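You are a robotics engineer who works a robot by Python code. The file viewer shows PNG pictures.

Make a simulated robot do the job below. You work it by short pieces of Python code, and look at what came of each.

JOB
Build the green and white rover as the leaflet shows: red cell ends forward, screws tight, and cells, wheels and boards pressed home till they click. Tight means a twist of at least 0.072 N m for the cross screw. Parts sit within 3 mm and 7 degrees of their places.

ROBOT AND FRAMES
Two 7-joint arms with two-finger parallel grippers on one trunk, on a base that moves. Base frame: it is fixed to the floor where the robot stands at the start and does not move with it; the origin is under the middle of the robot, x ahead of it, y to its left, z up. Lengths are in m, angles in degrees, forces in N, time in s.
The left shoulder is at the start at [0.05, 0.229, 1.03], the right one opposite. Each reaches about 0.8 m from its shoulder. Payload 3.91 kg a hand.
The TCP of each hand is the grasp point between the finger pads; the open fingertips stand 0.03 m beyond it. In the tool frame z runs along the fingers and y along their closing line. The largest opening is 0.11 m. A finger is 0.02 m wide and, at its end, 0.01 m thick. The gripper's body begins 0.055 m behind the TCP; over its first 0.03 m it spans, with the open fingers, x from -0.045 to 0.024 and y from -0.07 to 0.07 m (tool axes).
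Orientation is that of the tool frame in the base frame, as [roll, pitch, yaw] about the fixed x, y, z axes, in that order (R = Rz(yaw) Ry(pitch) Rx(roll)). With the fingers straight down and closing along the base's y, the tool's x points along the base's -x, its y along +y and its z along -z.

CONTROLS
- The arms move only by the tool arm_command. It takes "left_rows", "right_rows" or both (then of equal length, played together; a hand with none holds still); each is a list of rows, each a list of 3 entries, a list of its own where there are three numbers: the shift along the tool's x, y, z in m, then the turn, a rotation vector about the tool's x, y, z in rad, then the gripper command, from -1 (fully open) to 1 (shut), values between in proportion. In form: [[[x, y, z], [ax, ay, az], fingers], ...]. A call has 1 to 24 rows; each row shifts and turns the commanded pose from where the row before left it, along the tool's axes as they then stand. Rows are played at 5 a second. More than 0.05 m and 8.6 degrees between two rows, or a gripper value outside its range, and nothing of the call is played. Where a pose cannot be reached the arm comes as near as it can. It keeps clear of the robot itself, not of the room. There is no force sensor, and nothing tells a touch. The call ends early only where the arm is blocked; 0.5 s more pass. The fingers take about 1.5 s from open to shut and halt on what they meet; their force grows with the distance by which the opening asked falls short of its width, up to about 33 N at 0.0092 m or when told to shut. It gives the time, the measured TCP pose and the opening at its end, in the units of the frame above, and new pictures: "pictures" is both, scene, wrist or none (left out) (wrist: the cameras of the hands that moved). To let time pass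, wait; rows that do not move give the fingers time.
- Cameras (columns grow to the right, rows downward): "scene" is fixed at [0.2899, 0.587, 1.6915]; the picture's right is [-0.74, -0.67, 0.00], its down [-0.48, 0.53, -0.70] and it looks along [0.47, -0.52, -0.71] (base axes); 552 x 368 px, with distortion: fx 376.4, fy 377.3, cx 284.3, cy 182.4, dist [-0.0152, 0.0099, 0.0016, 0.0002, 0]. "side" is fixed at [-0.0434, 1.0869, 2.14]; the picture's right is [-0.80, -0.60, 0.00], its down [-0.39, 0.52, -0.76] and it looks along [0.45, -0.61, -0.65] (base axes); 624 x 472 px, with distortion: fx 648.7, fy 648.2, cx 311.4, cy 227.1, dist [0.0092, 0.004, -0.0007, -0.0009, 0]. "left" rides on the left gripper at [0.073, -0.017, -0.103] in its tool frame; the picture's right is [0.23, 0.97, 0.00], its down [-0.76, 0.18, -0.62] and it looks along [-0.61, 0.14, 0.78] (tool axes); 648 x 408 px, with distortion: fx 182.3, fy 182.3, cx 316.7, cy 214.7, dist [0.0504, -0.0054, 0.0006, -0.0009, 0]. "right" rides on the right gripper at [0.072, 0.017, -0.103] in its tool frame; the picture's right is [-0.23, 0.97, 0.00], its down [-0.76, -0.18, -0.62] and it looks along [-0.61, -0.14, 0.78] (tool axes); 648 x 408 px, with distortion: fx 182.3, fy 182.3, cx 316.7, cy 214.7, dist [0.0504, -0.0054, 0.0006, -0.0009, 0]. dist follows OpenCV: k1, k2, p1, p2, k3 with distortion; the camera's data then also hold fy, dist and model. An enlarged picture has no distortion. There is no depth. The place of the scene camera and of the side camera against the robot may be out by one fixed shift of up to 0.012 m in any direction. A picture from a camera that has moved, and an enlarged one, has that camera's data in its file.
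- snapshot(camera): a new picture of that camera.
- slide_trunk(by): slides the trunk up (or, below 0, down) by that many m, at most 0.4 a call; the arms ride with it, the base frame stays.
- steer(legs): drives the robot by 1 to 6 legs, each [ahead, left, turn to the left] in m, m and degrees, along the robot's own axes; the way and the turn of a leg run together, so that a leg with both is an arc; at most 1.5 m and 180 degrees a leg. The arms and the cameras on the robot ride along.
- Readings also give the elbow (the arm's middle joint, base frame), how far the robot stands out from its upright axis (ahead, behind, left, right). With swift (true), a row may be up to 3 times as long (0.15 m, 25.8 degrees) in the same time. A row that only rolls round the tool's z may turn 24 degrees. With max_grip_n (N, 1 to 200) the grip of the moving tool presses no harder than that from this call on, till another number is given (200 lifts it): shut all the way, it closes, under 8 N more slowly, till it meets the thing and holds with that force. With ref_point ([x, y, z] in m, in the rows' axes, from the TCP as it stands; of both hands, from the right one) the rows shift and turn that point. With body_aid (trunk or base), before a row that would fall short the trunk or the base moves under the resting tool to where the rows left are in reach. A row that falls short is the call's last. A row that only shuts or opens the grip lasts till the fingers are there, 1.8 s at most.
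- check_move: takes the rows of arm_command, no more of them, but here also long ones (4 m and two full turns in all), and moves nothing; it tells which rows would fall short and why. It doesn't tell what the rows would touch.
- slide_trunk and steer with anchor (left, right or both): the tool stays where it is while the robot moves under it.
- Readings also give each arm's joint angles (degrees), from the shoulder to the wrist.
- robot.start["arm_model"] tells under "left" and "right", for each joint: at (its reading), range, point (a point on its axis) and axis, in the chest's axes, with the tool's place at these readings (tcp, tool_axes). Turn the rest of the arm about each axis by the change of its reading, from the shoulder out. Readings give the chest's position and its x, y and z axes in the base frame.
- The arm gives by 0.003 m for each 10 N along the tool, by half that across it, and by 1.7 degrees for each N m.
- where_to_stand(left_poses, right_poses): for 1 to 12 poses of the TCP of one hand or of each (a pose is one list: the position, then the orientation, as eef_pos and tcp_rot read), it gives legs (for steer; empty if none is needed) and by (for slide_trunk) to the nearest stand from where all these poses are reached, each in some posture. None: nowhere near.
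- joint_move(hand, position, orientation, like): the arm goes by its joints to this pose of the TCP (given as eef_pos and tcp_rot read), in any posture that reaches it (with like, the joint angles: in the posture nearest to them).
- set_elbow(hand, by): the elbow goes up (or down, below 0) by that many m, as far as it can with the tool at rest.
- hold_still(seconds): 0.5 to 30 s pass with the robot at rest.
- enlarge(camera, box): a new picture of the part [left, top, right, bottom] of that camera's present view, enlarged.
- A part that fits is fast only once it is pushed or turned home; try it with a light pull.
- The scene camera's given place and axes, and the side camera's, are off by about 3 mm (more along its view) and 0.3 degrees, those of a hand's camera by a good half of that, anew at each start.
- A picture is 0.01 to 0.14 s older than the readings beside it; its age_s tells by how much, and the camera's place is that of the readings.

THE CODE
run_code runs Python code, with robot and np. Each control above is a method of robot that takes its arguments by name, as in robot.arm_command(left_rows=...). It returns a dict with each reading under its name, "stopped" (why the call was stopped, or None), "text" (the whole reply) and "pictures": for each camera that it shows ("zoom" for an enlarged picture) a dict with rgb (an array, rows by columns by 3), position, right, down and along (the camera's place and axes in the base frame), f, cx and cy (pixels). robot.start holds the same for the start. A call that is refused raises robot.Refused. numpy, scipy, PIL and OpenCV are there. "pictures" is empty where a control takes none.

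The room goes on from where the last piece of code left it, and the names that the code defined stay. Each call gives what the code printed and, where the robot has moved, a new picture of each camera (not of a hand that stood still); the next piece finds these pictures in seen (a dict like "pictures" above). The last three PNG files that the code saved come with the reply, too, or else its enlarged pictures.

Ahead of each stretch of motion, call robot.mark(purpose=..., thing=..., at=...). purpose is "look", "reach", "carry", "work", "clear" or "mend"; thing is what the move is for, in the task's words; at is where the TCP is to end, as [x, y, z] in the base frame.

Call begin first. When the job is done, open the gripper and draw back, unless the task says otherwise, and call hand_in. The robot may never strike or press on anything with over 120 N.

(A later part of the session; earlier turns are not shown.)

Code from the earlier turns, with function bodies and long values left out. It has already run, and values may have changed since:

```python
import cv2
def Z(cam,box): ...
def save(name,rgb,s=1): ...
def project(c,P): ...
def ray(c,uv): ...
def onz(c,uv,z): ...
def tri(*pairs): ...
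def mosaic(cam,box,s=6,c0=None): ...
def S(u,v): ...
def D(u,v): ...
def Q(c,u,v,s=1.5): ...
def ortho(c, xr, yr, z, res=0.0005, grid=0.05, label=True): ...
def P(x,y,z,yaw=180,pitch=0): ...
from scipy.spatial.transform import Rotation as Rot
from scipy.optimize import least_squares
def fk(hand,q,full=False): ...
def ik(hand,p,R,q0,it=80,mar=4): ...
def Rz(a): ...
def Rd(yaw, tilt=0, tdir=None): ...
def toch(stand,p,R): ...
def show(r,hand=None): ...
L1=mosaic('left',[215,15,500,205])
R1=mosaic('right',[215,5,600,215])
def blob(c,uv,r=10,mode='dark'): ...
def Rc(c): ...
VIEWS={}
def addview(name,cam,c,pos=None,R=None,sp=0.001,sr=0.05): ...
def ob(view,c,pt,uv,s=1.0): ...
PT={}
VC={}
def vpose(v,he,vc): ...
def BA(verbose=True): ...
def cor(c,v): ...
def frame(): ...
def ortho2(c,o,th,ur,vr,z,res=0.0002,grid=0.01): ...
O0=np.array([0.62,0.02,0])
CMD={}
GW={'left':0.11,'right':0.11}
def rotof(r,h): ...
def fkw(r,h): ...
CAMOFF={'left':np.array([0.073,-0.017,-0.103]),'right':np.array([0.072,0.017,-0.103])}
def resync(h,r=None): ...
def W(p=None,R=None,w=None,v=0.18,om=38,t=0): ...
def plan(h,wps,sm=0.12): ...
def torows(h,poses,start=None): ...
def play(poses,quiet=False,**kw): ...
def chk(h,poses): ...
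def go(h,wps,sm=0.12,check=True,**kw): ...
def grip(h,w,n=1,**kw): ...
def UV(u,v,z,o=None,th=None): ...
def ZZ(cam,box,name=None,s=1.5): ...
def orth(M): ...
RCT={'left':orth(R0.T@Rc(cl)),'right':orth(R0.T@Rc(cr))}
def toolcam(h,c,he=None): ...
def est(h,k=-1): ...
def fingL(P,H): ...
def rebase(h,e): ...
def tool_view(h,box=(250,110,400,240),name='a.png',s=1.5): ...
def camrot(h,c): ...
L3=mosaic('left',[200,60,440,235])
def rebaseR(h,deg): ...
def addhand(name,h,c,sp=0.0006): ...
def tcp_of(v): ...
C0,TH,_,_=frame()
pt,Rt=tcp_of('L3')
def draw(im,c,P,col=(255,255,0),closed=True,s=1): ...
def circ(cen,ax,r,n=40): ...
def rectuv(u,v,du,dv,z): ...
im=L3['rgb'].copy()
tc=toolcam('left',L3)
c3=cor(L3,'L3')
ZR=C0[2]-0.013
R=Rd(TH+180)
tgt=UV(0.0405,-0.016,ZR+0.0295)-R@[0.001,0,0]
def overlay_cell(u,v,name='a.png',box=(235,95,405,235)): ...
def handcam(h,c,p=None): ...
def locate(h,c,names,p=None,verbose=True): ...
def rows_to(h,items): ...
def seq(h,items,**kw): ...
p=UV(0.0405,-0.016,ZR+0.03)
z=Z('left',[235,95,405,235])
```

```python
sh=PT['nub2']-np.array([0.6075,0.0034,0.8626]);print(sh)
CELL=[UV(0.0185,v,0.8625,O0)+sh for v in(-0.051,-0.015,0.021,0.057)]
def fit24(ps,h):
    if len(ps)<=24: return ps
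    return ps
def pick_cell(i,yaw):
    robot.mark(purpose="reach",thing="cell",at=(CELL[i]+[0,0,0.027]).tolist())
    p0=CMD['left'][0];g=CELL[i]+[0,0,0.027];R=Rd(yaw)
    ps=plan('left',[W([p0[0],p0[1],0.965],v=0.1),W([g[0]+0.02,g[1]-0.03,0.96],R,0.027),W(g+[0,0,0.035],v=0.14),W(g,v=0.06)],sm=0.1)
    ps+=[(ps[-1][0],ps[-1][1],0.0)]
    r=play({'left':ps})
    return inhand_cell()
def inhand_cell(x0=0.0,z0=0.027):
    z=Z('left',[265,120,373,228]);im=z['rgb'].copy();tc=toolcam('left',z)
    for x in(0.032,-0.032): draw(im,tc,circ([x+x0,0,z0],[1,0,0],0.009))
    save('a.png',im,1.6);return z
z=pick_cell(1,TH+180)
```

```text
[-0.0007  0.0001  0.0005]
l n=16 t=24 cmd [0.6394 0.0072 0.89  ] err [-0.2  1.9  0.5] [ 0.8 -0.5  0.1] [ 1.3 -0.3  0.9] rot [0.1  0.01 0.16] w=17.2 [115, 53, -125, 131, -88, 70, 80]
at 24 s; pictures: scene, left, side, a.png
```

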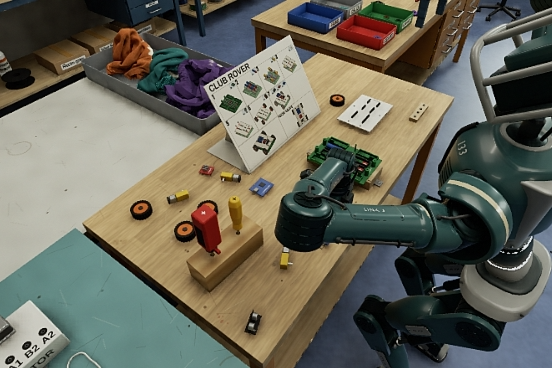

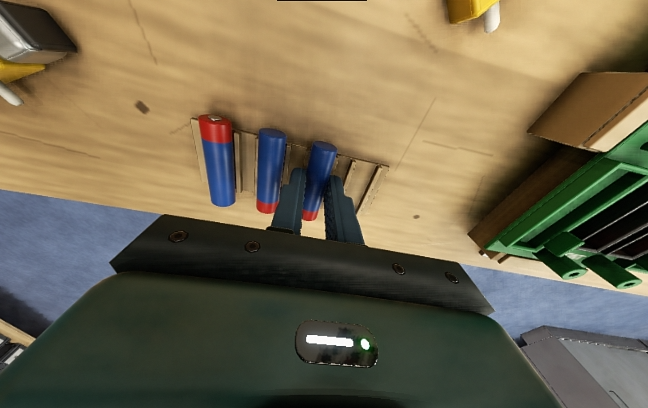

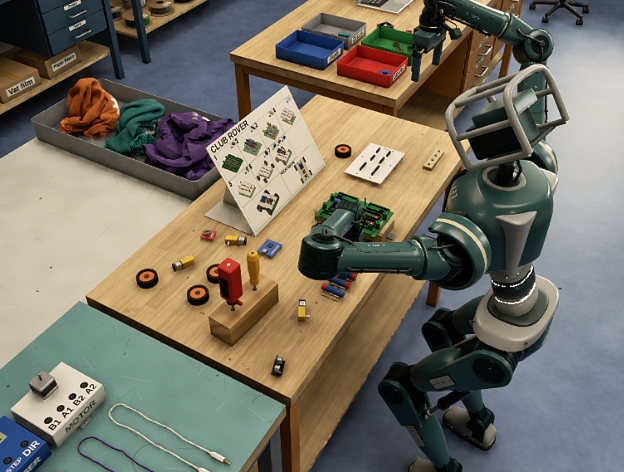

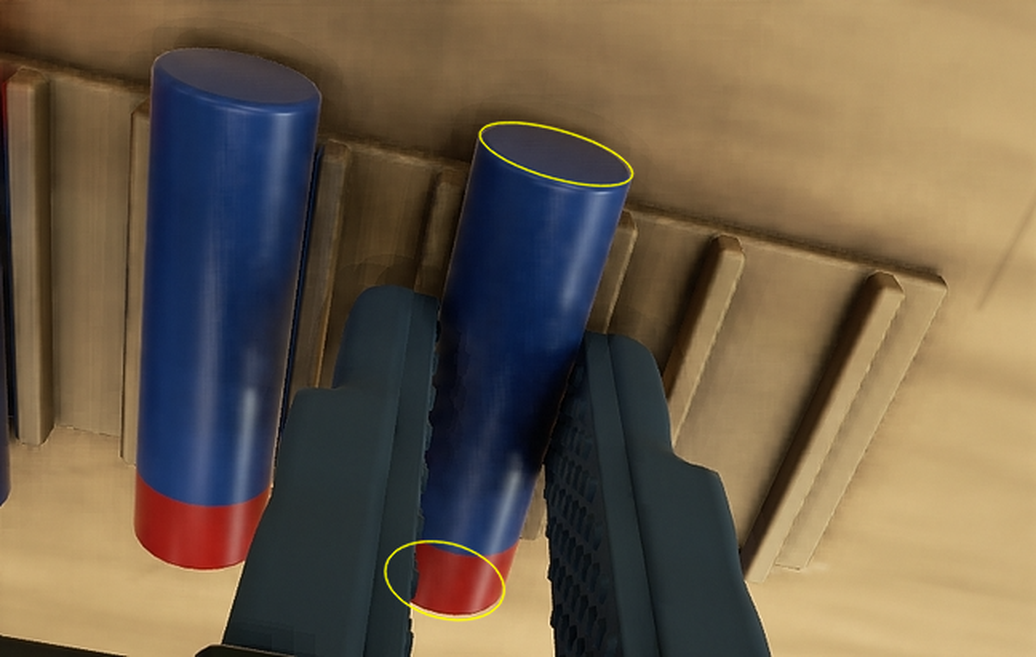

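```python
def place_cell(u,v,yaw,x0,turn=None):
    R=Rd(yaw);tgt=UV(u,v,ZR+0.0318)-R@[x0,0,0];p0=CMD['left'][0]
    robot.mark(purpose="carry",thing="cell",at=tgt.tolist())
    if turn is None: wps=[W(p0+[0,0,0.03],v=0.12),W([p0[0]+0.01,p0[1]-0.04,0.965]),W(tgt+[0,0.02,0.04]),W(tgt+[0,0,0.022],v=0.1),W(tgt,v=0.035)]
    else: wps=[W(p0+[0,0,0.025],v=0.1),W((p0+tgt)/2*[1,1,0]+[0,0,0.99],Rd(turn),om=42.5),W(tgt+[0,0,0.03],R,om=42.5),W(tgt,v=0.04)]
    r=go('left',wps,sm=0.1)
    z=Z('left',[225,70,415,235]);save('a.png',z['rgb'],1.5);locate('left',z,['postBP','postBM','postFP','postFM']);return z
def press_cell(u,v):
    p=UV(u,v,ZR+0.03)
    robot.mark(purpose="work",thing="cell",at=(p+[0,0,0.009]).tolist())
    r=seq('left',[0.024,[W(p+[0,0,0.019],v=0.06)],0.0,[W(p+[0,0,0.009-0.008],v=0.025)]])
    z=Z('left',[225,70,415,235]);save('a.png',z['rgb'],1.5);locate('left',z,['postBP','postBM','postFP','postFM']);return z
z=place_cell(0.0405,0.016,TH+180,-0.0005)
```

```text
l n=15 t=28 cmd [ 0.7863 -0.1792  0.9286] err [0.5 0.8 1.1] [ 0.6 -0.4  1.1] [ 0.8 -0.4  2.3] rot [ 0.11 -0.09  0.16] w=17.1 [107, 11, -112, 83, -70, 75, 72]
locate n=2 tcp [ 0.7864 -0.1796  0.9309] -cmd [ 0.1 -0.3  2.3] res 0.5
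at 28 s; pictures: scene, left, side, a.png
```

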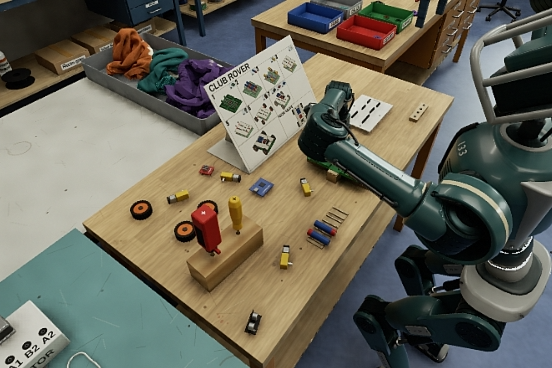

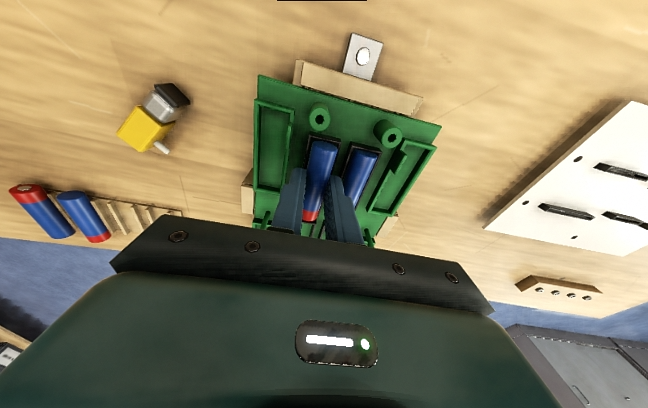

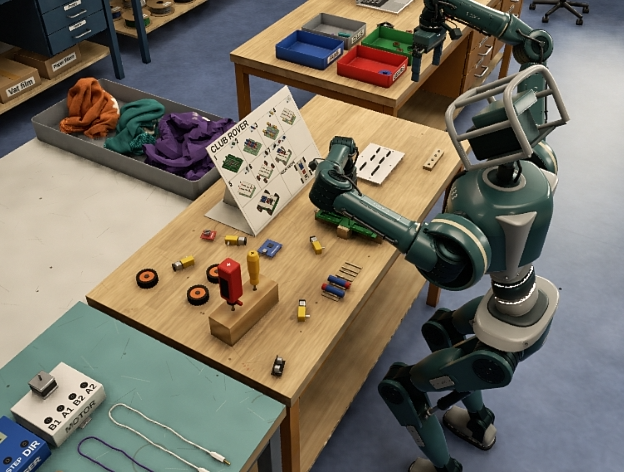

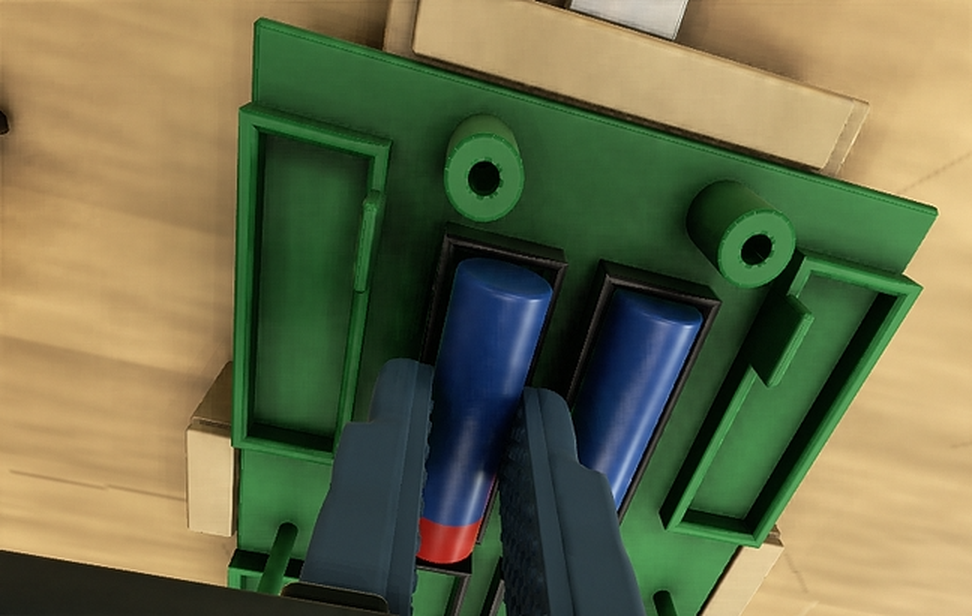

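```python
z=press_cell(0.0405,0.016)
```

```text
l n=10 t=31 cmd [ 0.7858 -0.1793  0.9278] err [-0.2  0.7  7.8] [ 0.2 -0.5  7.3] [-0.3  0.1  7.2] rot [-0.08 -0.21  0.16] w=0.2 [108, 11, -112, 83, -69, 74, 72]
locate n=2 tcp [ 0.7858 -0.1792  0.9356] -cmd [0.  0.1 7.8] res 0.1
at 31 s; pictures: scene, left, side, a.png
```

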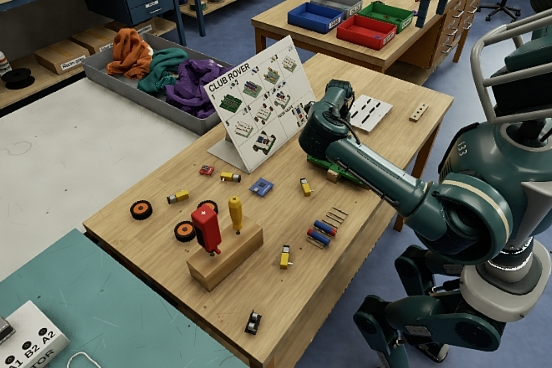

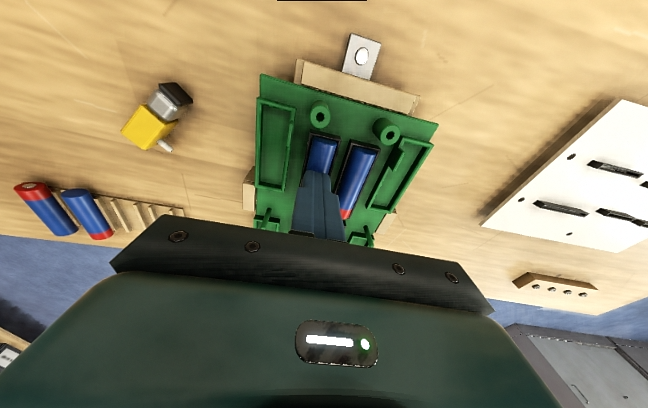

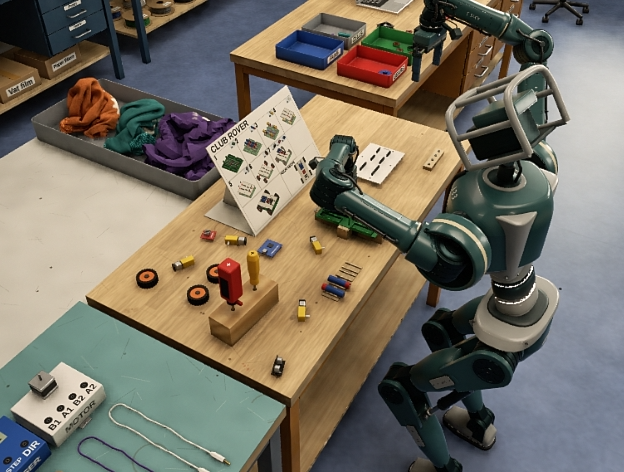

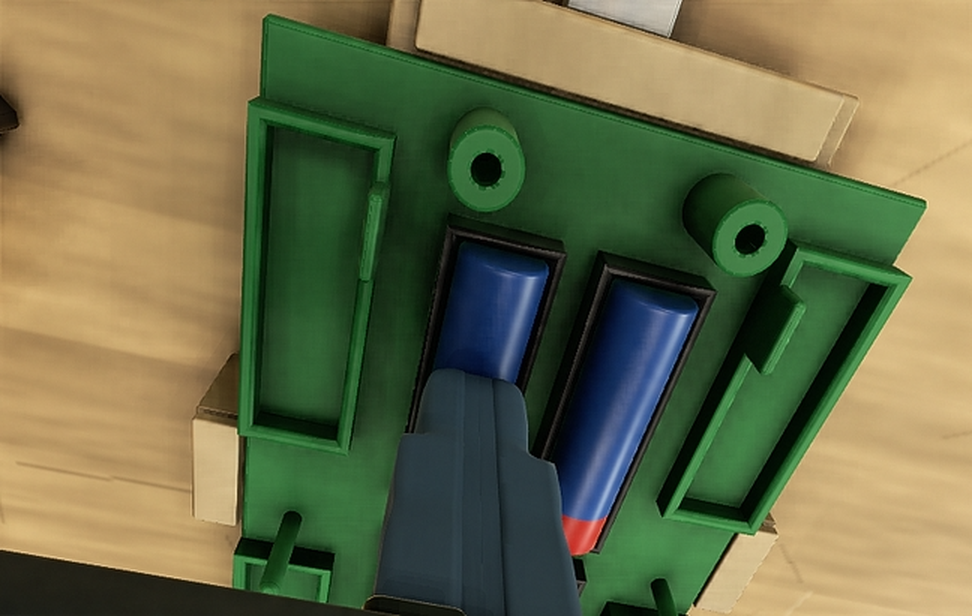

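```python
im=z['rgb'].copy();c=handcam('left',z,np.array([0.7858,-0.1792,0.9356]));ex=UV(1,0,0)-UV(0,0,0)
for x in(0.0325,-0.0315): draw(im,c,circ(UV(0.0405+x,-0.016,ZR+0.0002),ex,0.009))
save('b.png',im[130:400,330:520],3)
z=pick_cell(2,TH+180)
```

```text
l n=16 t=34 cmd [0.6354 0.043  0.89  ] err [-0.8 -0.4  1.1] [-0.   0.2  0.8] [-0.3 -0.7 -0.1] rot [0.2  0.02 0.06] w=16.7 [114, 62, -123, 132, -90, 74, 73]
at 35 s; pictures: scene, left, side, b.png, a.png
```

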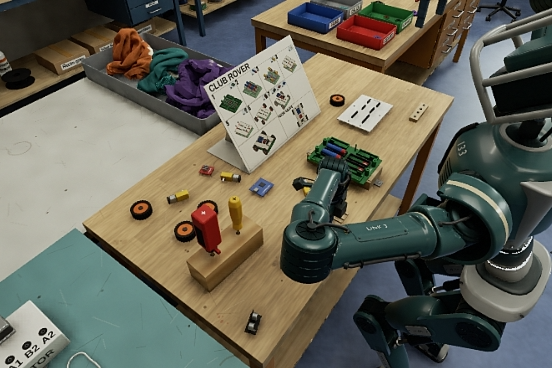

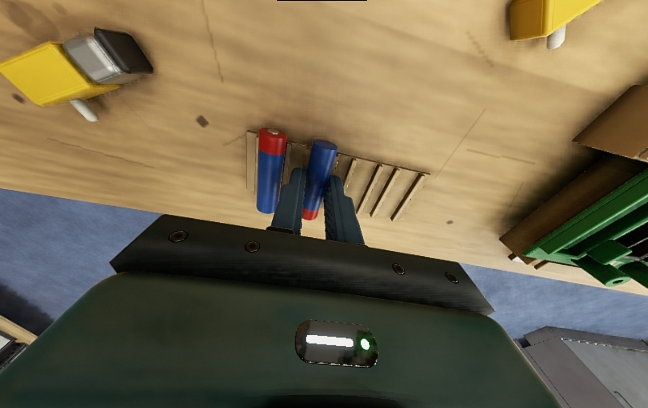

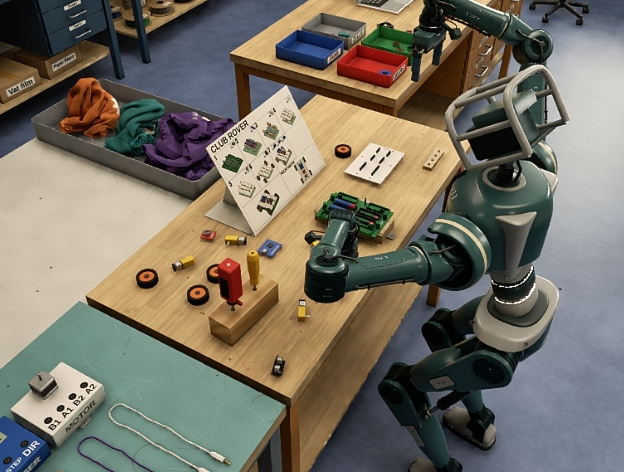

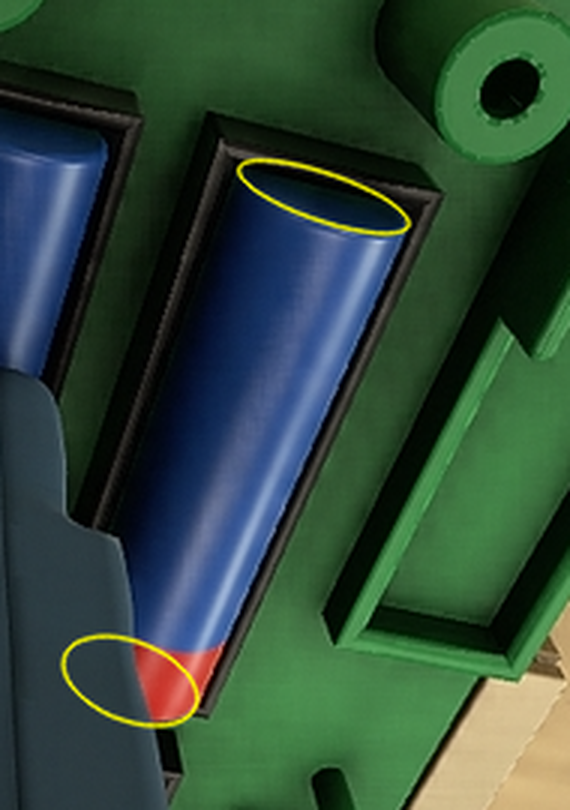

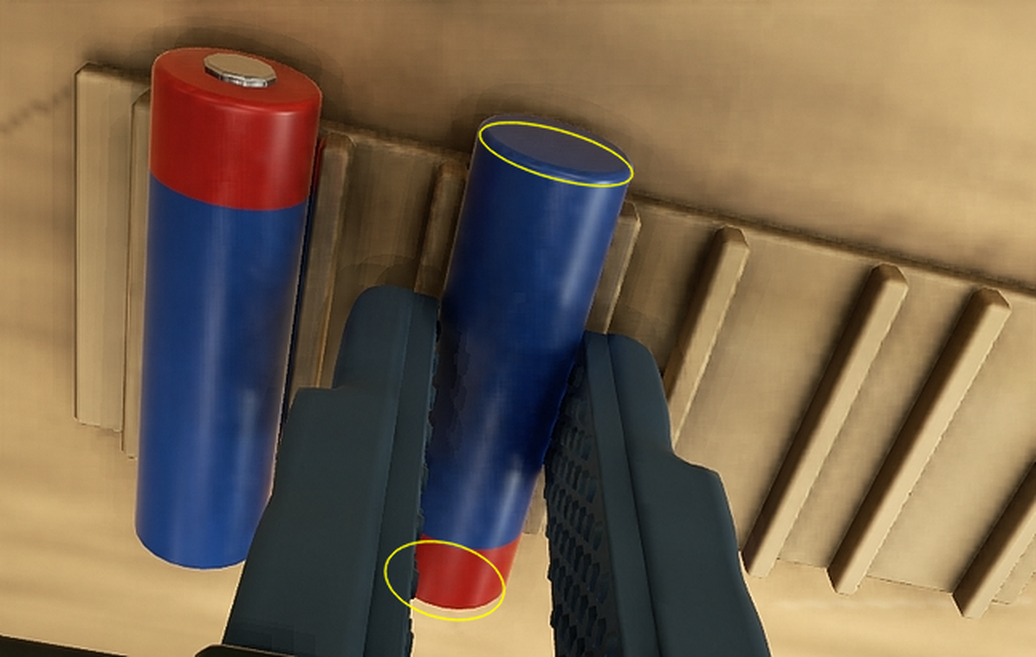

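```python
z=place_cell(-0.0405,-0.016,TH+180,0.0003)
```

```text
l n=15 t=38 cmd [ 0.7084 -0.22    0.9286] err [ 0.1 -0.3  2.1] [0.8 0.2 2.5] [ 0.8 -0.2  0.8] rot [0.2  0.02 0.06] w=16.7 [109, 9, -109, 96, -72, 73, 88]
locate n=1 tcp [ 0.7099 -0.2197  0.9296] -cmd [1.5 0.3 0.9] res 0.0
at 38 s; pictures: scene, left, side, a.png
```

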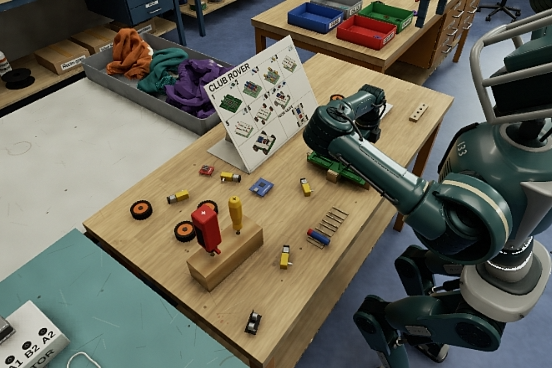

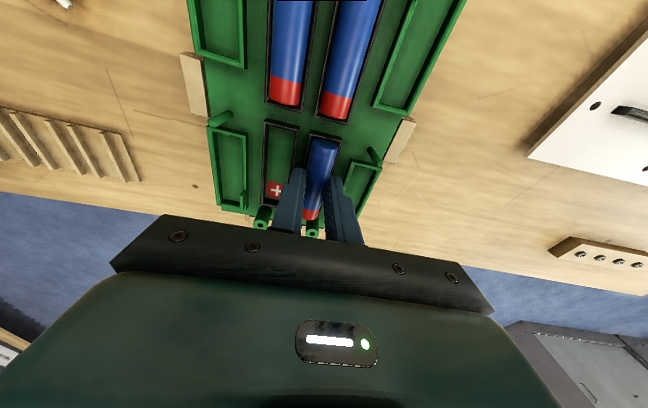

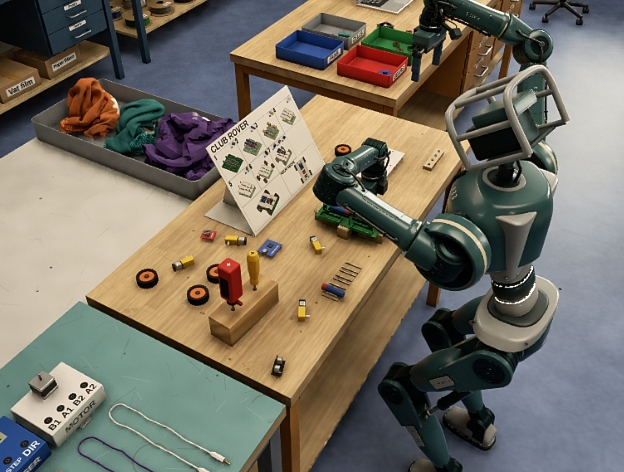

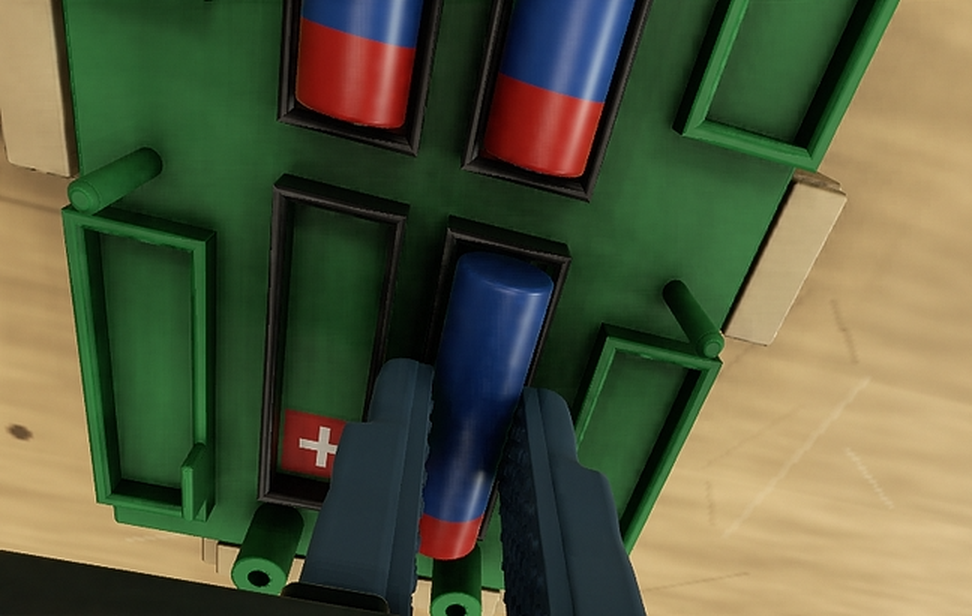

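```python
L4=z;addhand('L4','left',L4)
for n,uv,s in [('pinP',(84,196),2),('pinM',(713,346),2),('postFP',(258,578),1.5),('plusFP',(321,447),1.5),('dot2',(20,432),1.5)]: ob('L4',L4,n,Q(L4,*uv)[1],s)
ob('L1',L1,'pinM',(211,614),2);ob('L1',L1,'pinP',(537,658),2);ob('R1',R1,'pinM',(1161,628),2);ob('R1',R1,'pinP',(1467,517),2);ob('L3',L3,'pinP',(183,919),3)
z=press_cell(-0.0405,-0.016)
```

```text
l n=10 t=41 cmd [ 0.7087 -0.2199  0.9278] err [ 1.3 -0.7  7.8] [0.7 0.4 7.9] [ 0.3 -0.4  9.1] rot [ 0.02 -0.2   0.06] w=0.0 [109, 9, -109, 96, -72, 73, 88]
locate n=2 tcp [ 0.7094 -0.2203  0.9355] -cmd [ 0.7 -0.4  7.7] res 1.5
at 41 s; pictures: scene, left, side, a.png
```

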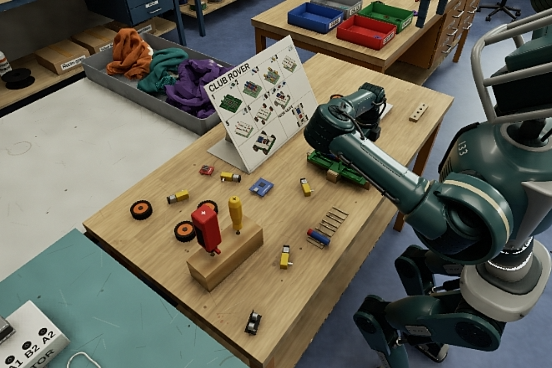

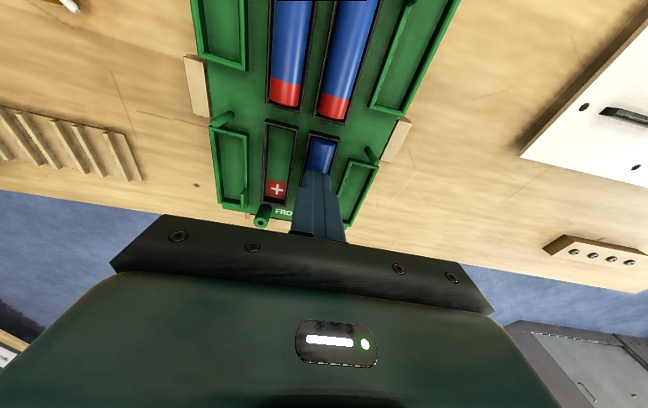

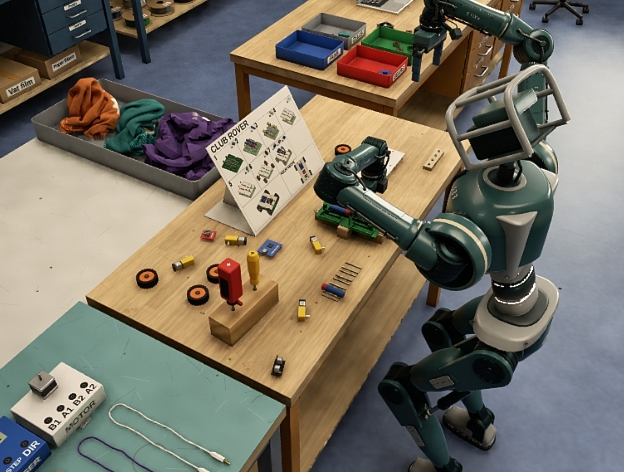

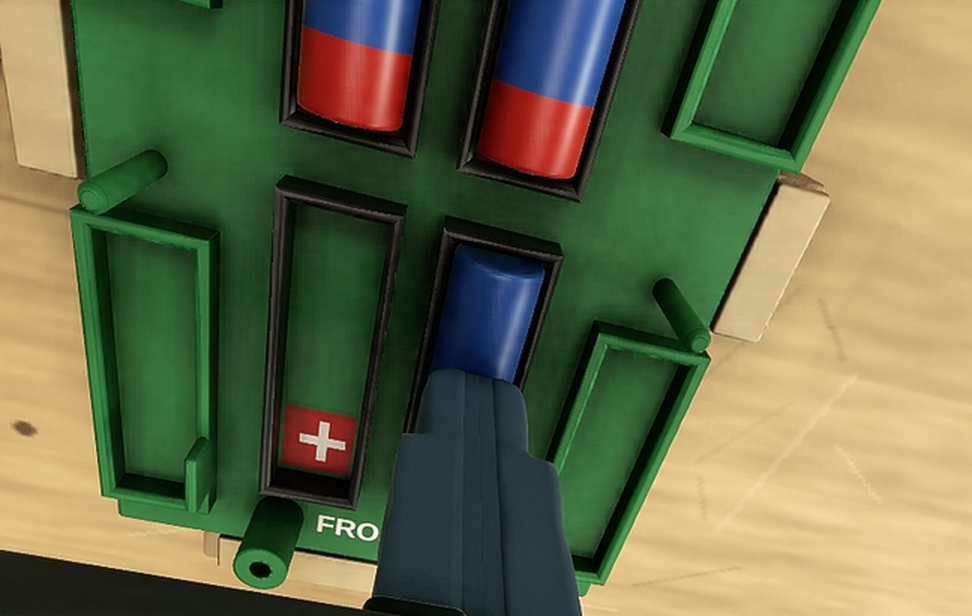

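```python
z=pick_cell(3,TH+180)
LM1=mosaic('left',[0,0,200,150]);LM1p=est('left')[0]
```

```text
l n=17 t=45 cmd [0.6315 0.0788 0.89  ] err [ 1.3  0.1 -0.5] [ 0.5 -0.   0. ] [ 0.5  0.7 -0.2] rot [ 0.21 -0.08  0.06] w=16.9 [114, 70, -123, 132, -91, 77, 66]
at 45 s; pictures: scene, left, side, a.png
```

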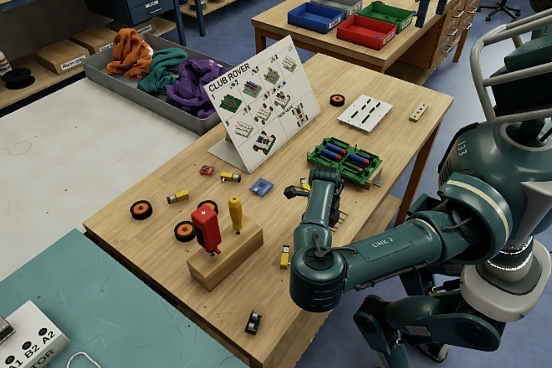

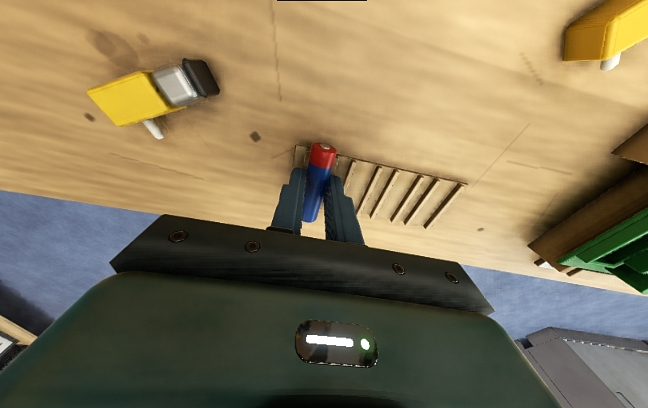

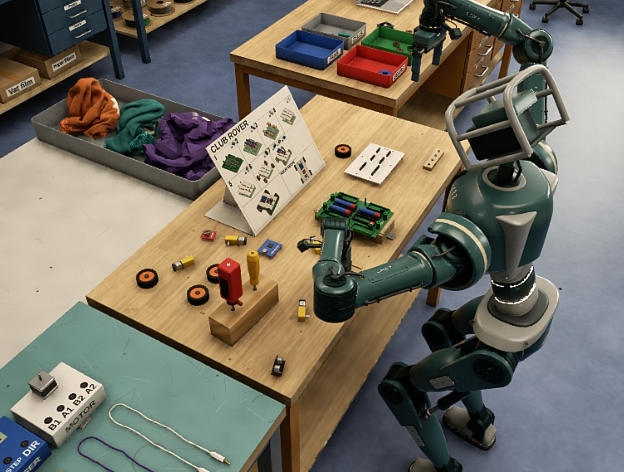

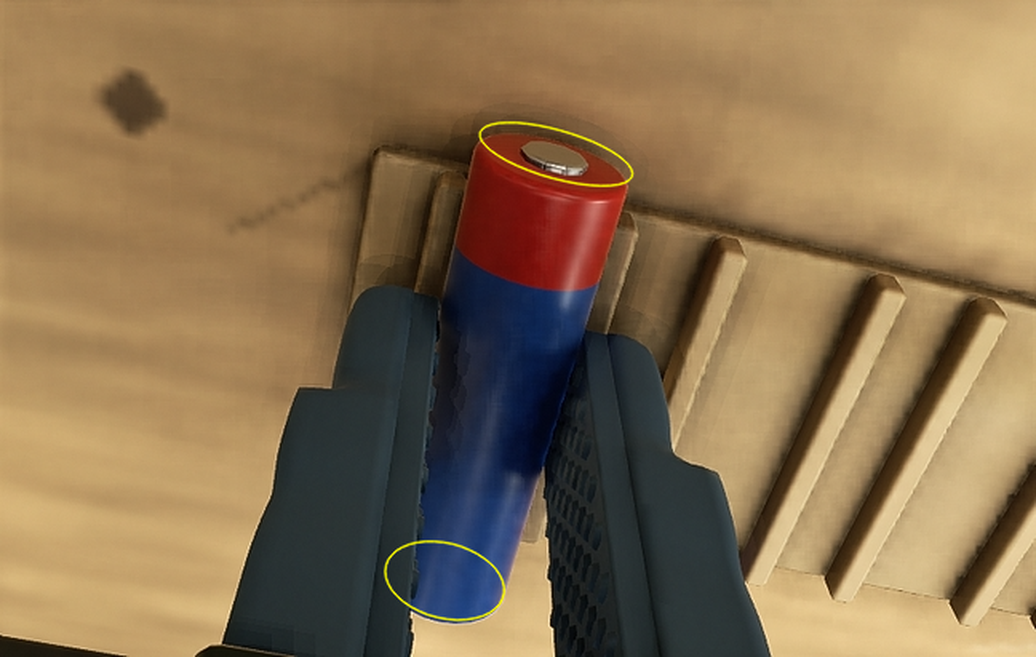

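```python
LM1=handcam('left',mosaic('left',[70,30,240,160]))
z=place_cell(-0.0405,0.016,TH,-0.0007,turn=TH+90)
```

```text
l n=14 t=48 cmd [ 0.6724 -0.0705  0.9863] err [-0.1 -0.1 -0.6] [0.2 0.1 1.4] [0.4 0.2 0.3] rot [-0.01 -0.1   0.17] w=16.9 [116, 39, -105, 119, -72, 82, -18]
l n=14 t=51 cmd [ 0.7046 -0.1882  0.9286] err [ 1.  -0.8  2.3] [ 2.4 -1.8  4.6] [-0.  -1.5  3. ] rot [ 0.07 -0.6   0.36] w=17.0 [102, 16, -101, 102, -81, 80, -90]
locate n=2 tcp [ 0.7067 -0.1893  0.932 ] -cmd [ 2.1 -1.1  3.4] res 0.0
at 51 s; pictures: scene, left, side, a.png
```

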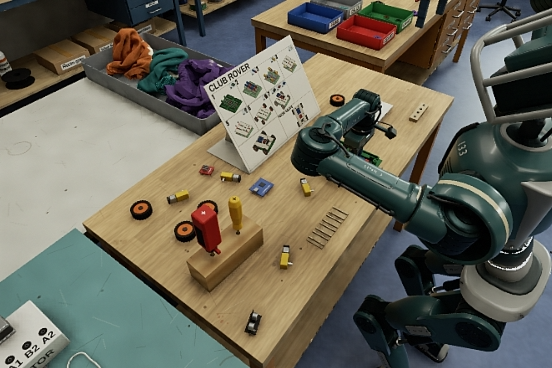

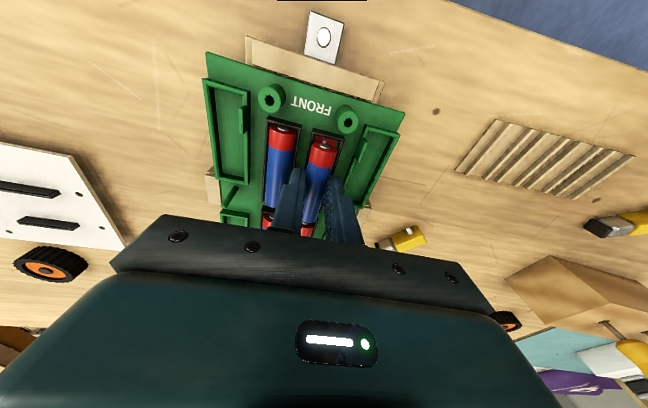

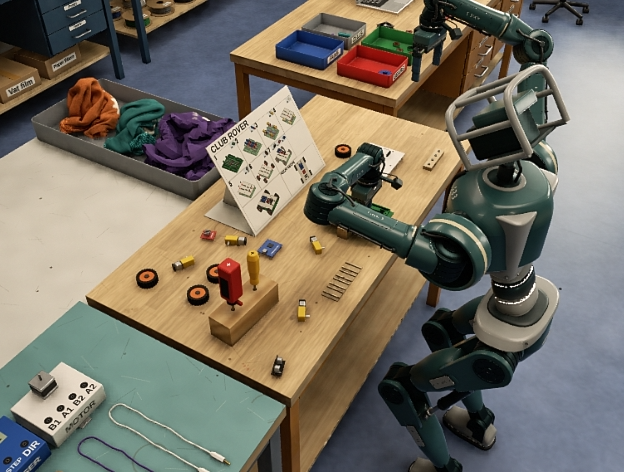

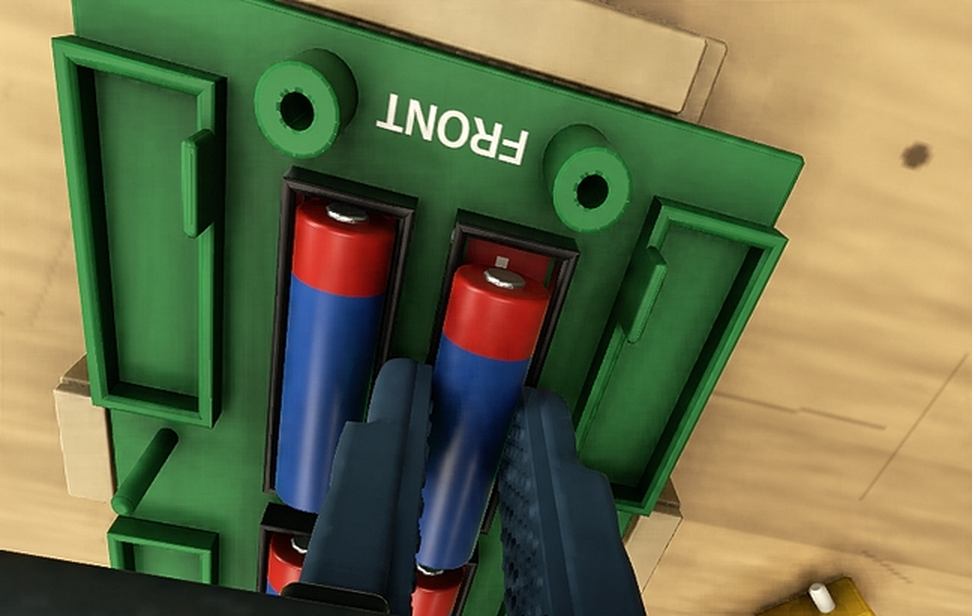

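```python
p=CMD['left'][0].copy()
robot.mark(purpose="mend",thing="cell",at=p.tolist())
r=seq('left',[[W(p+[-0.0005,0,0.007],v=0.04),W(t=0.2),W(p+[-0.0005,0.0003,0.0003],v=0.02)]])
z=Z('left',[225,70,415,235]);save('a.png',z['rgb'],1.5);locate('left',z,['postFP','postFM'])
```

```text
l n=5 t=52 cmd [ 0.7041 -0.1879  0.9289] err [2.  1.8 2.8] [ 2.7 -0.2  3.9] [ 1.3 -2.   2.9] rot [ 0.13 -0.29  0.36] w=16.9 [102, 16, -101, 102, -81, 80, -90]
locate n=2 tcp [ 0.7064 -0.1874  0.9317] -cmd [2.3 0.5 2.8] res 0.5
at 53 s; pictures: scene, side, a.png
```

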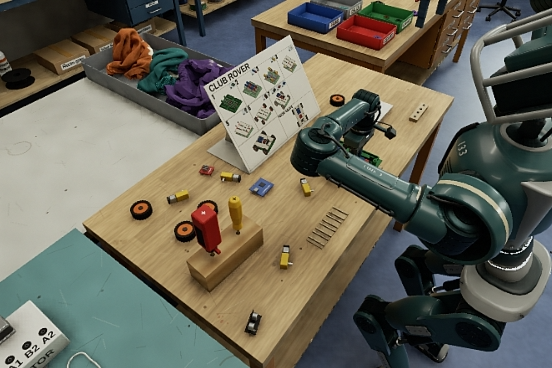

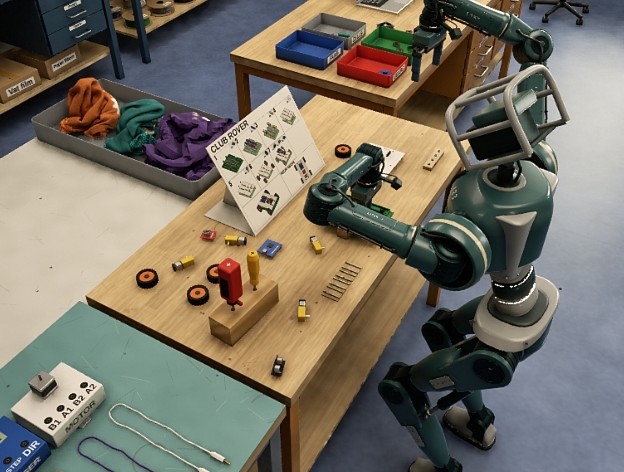

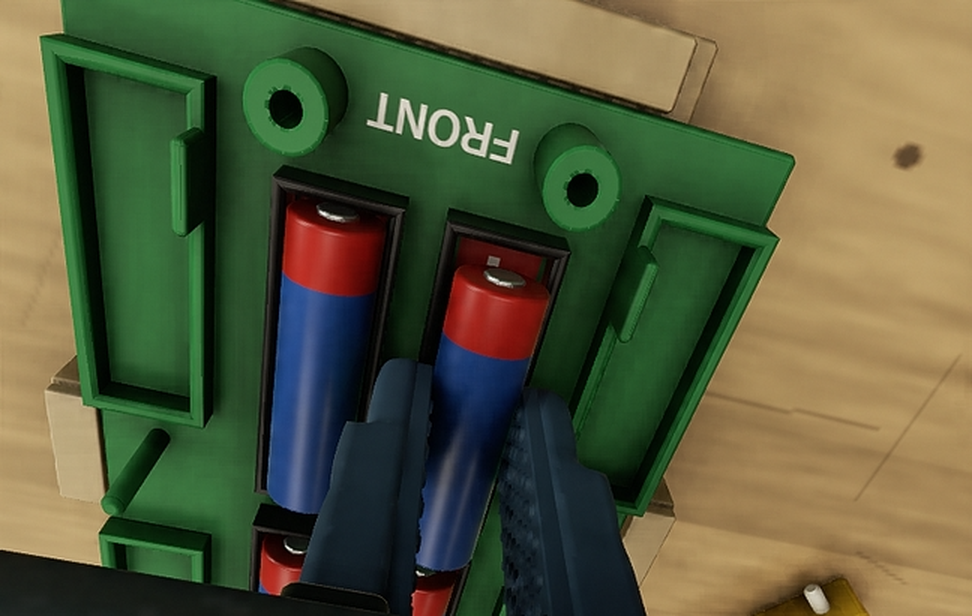

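```python
p=CMD['left'][0].copy()
r=seq('left',[[W(p+[-0.0016,-0.0003,0.007],v=0.04),W(t=0.2),W(p+[-0.0016,-0.0003,0.0003],v=0.02)]])
z=Z('left',[225,70,415,235]);save('a.png',z['rgb'],1.5);locate('left',z,['postFP','postFM'])
```

```text
l n=5 t=54 cmd [ 0.7025 -0.1882  0.9292] err [ 1.  -0.3  1.2] [ 2.6 -0.7  1.9] [ 2.4 -1.9 -0. ] rot [ 0.22 -0.18  0.36] w=16.9 [102, 16, -101, 102, -81, 80, -90]
locate n=2 tcp [ 0.7046 -0.1884  0.9302] -cmd [ 2.1 -0.2  1. ] res 0.1
at 54 s; pictures: scene, side, a.png
```

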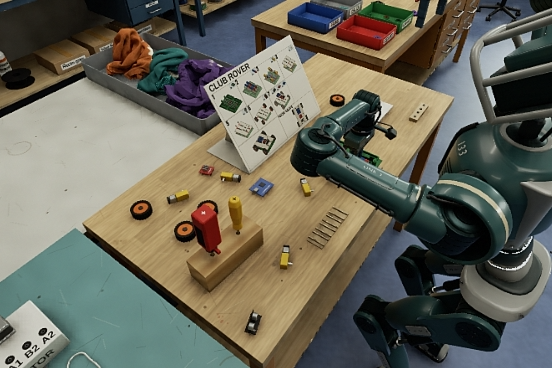

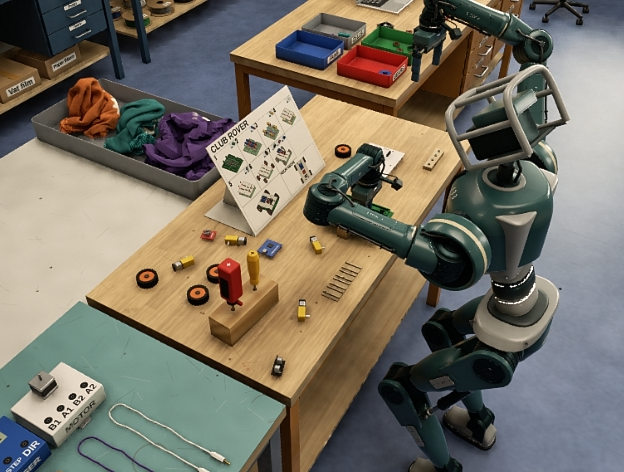

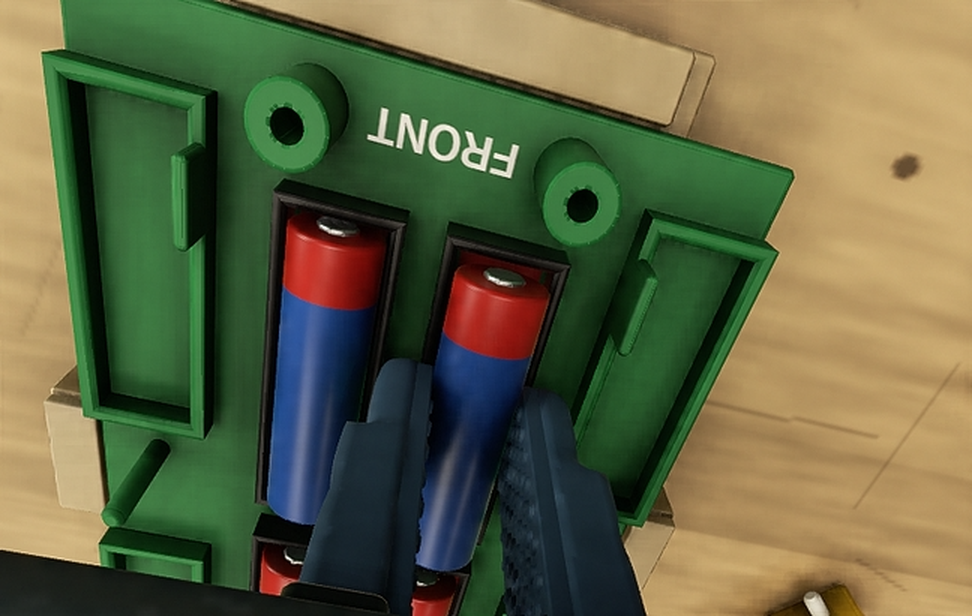

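```python
rebase('left',[0.0018,-0.0004,0])
z=press_cell(-0.0405,0.016)
```

```text
l n=10 t=57 cmd [ 0.7053 -0.1881  0.9278] err [ 0.1 -0.5  8.6] [-0.8  0.2  7.5] [ 0.5 -0.8  7. ] rot [-0.06 -0.41 -0.14] w=0.0 [102, 16, -100, 102, -80, 81, -91]
locate n=2 tcp [ 0.7059 -0.1883  0.9354] -cmd [ 0.6 -0.1  7.6] res 0.1
at 57 s; pictures: scene, left, side, a.png
```

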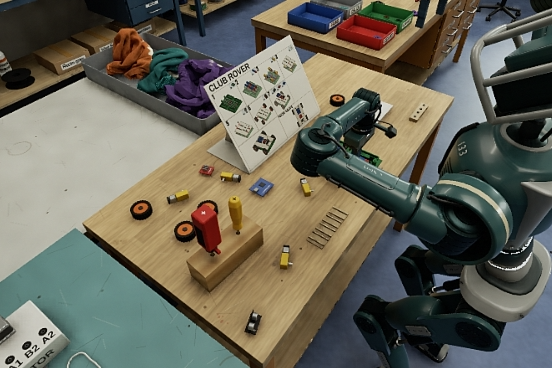

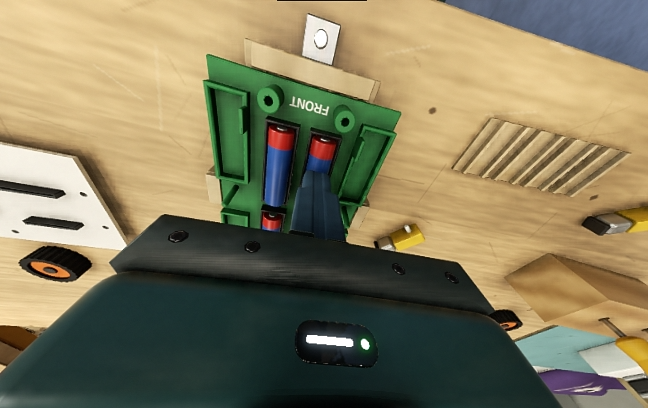

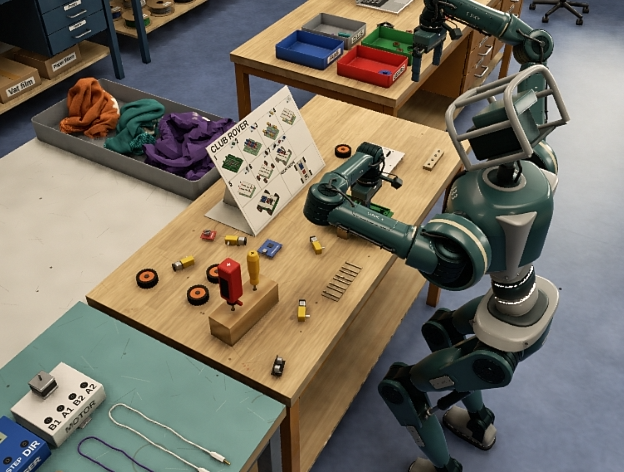

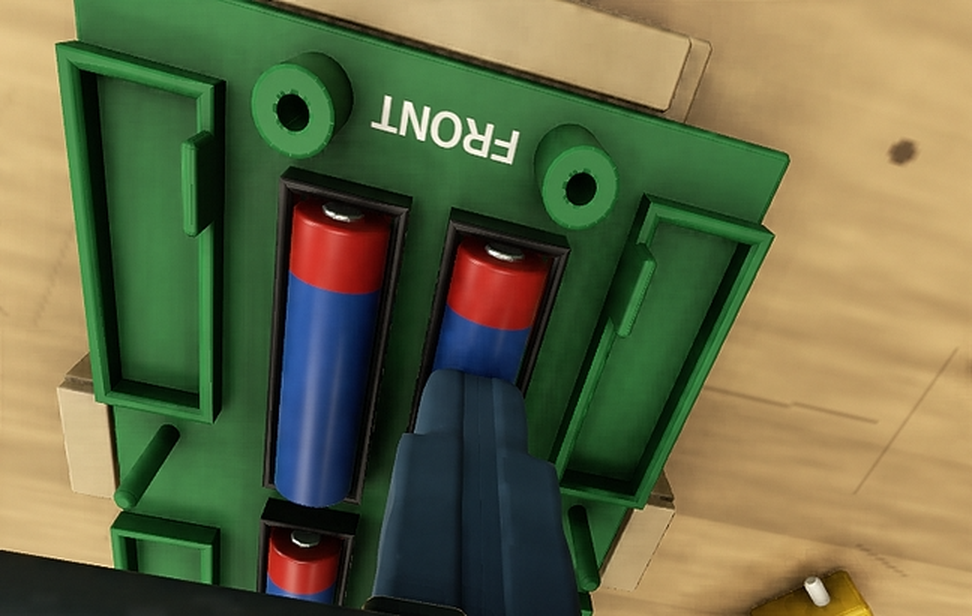

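```python
BA(False);C0,TH,_,_=frame();ZR=C0[2]-0.013;ZT=PT['dot'][2];print(frame(),ZT)
def toUV(p): return Rz(TH).T@(np.array(p)-[C0[0],C0[1],0])
for n in('pinP','pinM','plusFP','cFM','cFP','cBP','cBM'): print(n,toUV(PT[n]))
save('a.png',LM1['rgb'])
save('b.png',np.concatenate([L1['rgb'][520:720,1320:1590],L1['rgb'][700:900,660:930],R1['rgb'][455:655,1510:1780]],1),2)
```

```text
(array([ 0.7476, -0.1997,  0.9097]), np.float64(6.251060023787596), np.float64(0.17809038018376216), np.float64(0.04804893702834321)) 0.8491403359348241
pinP [-0.0092  0.0533  0.915 ]
pinM [-0.009  -0.053   0.9153]
plusFP [-0.0634  0.0153  0.888 ]
cFM [-0.0996 -0.0659  0.8861]
cFP [-0.0995  0.0658  0.8878]
cBP [0.0991 0.0658 0.8875]
cBM [ 0.0993 -0.0662  0.8861]
at 57 s; pictures: a.png, b.png
```

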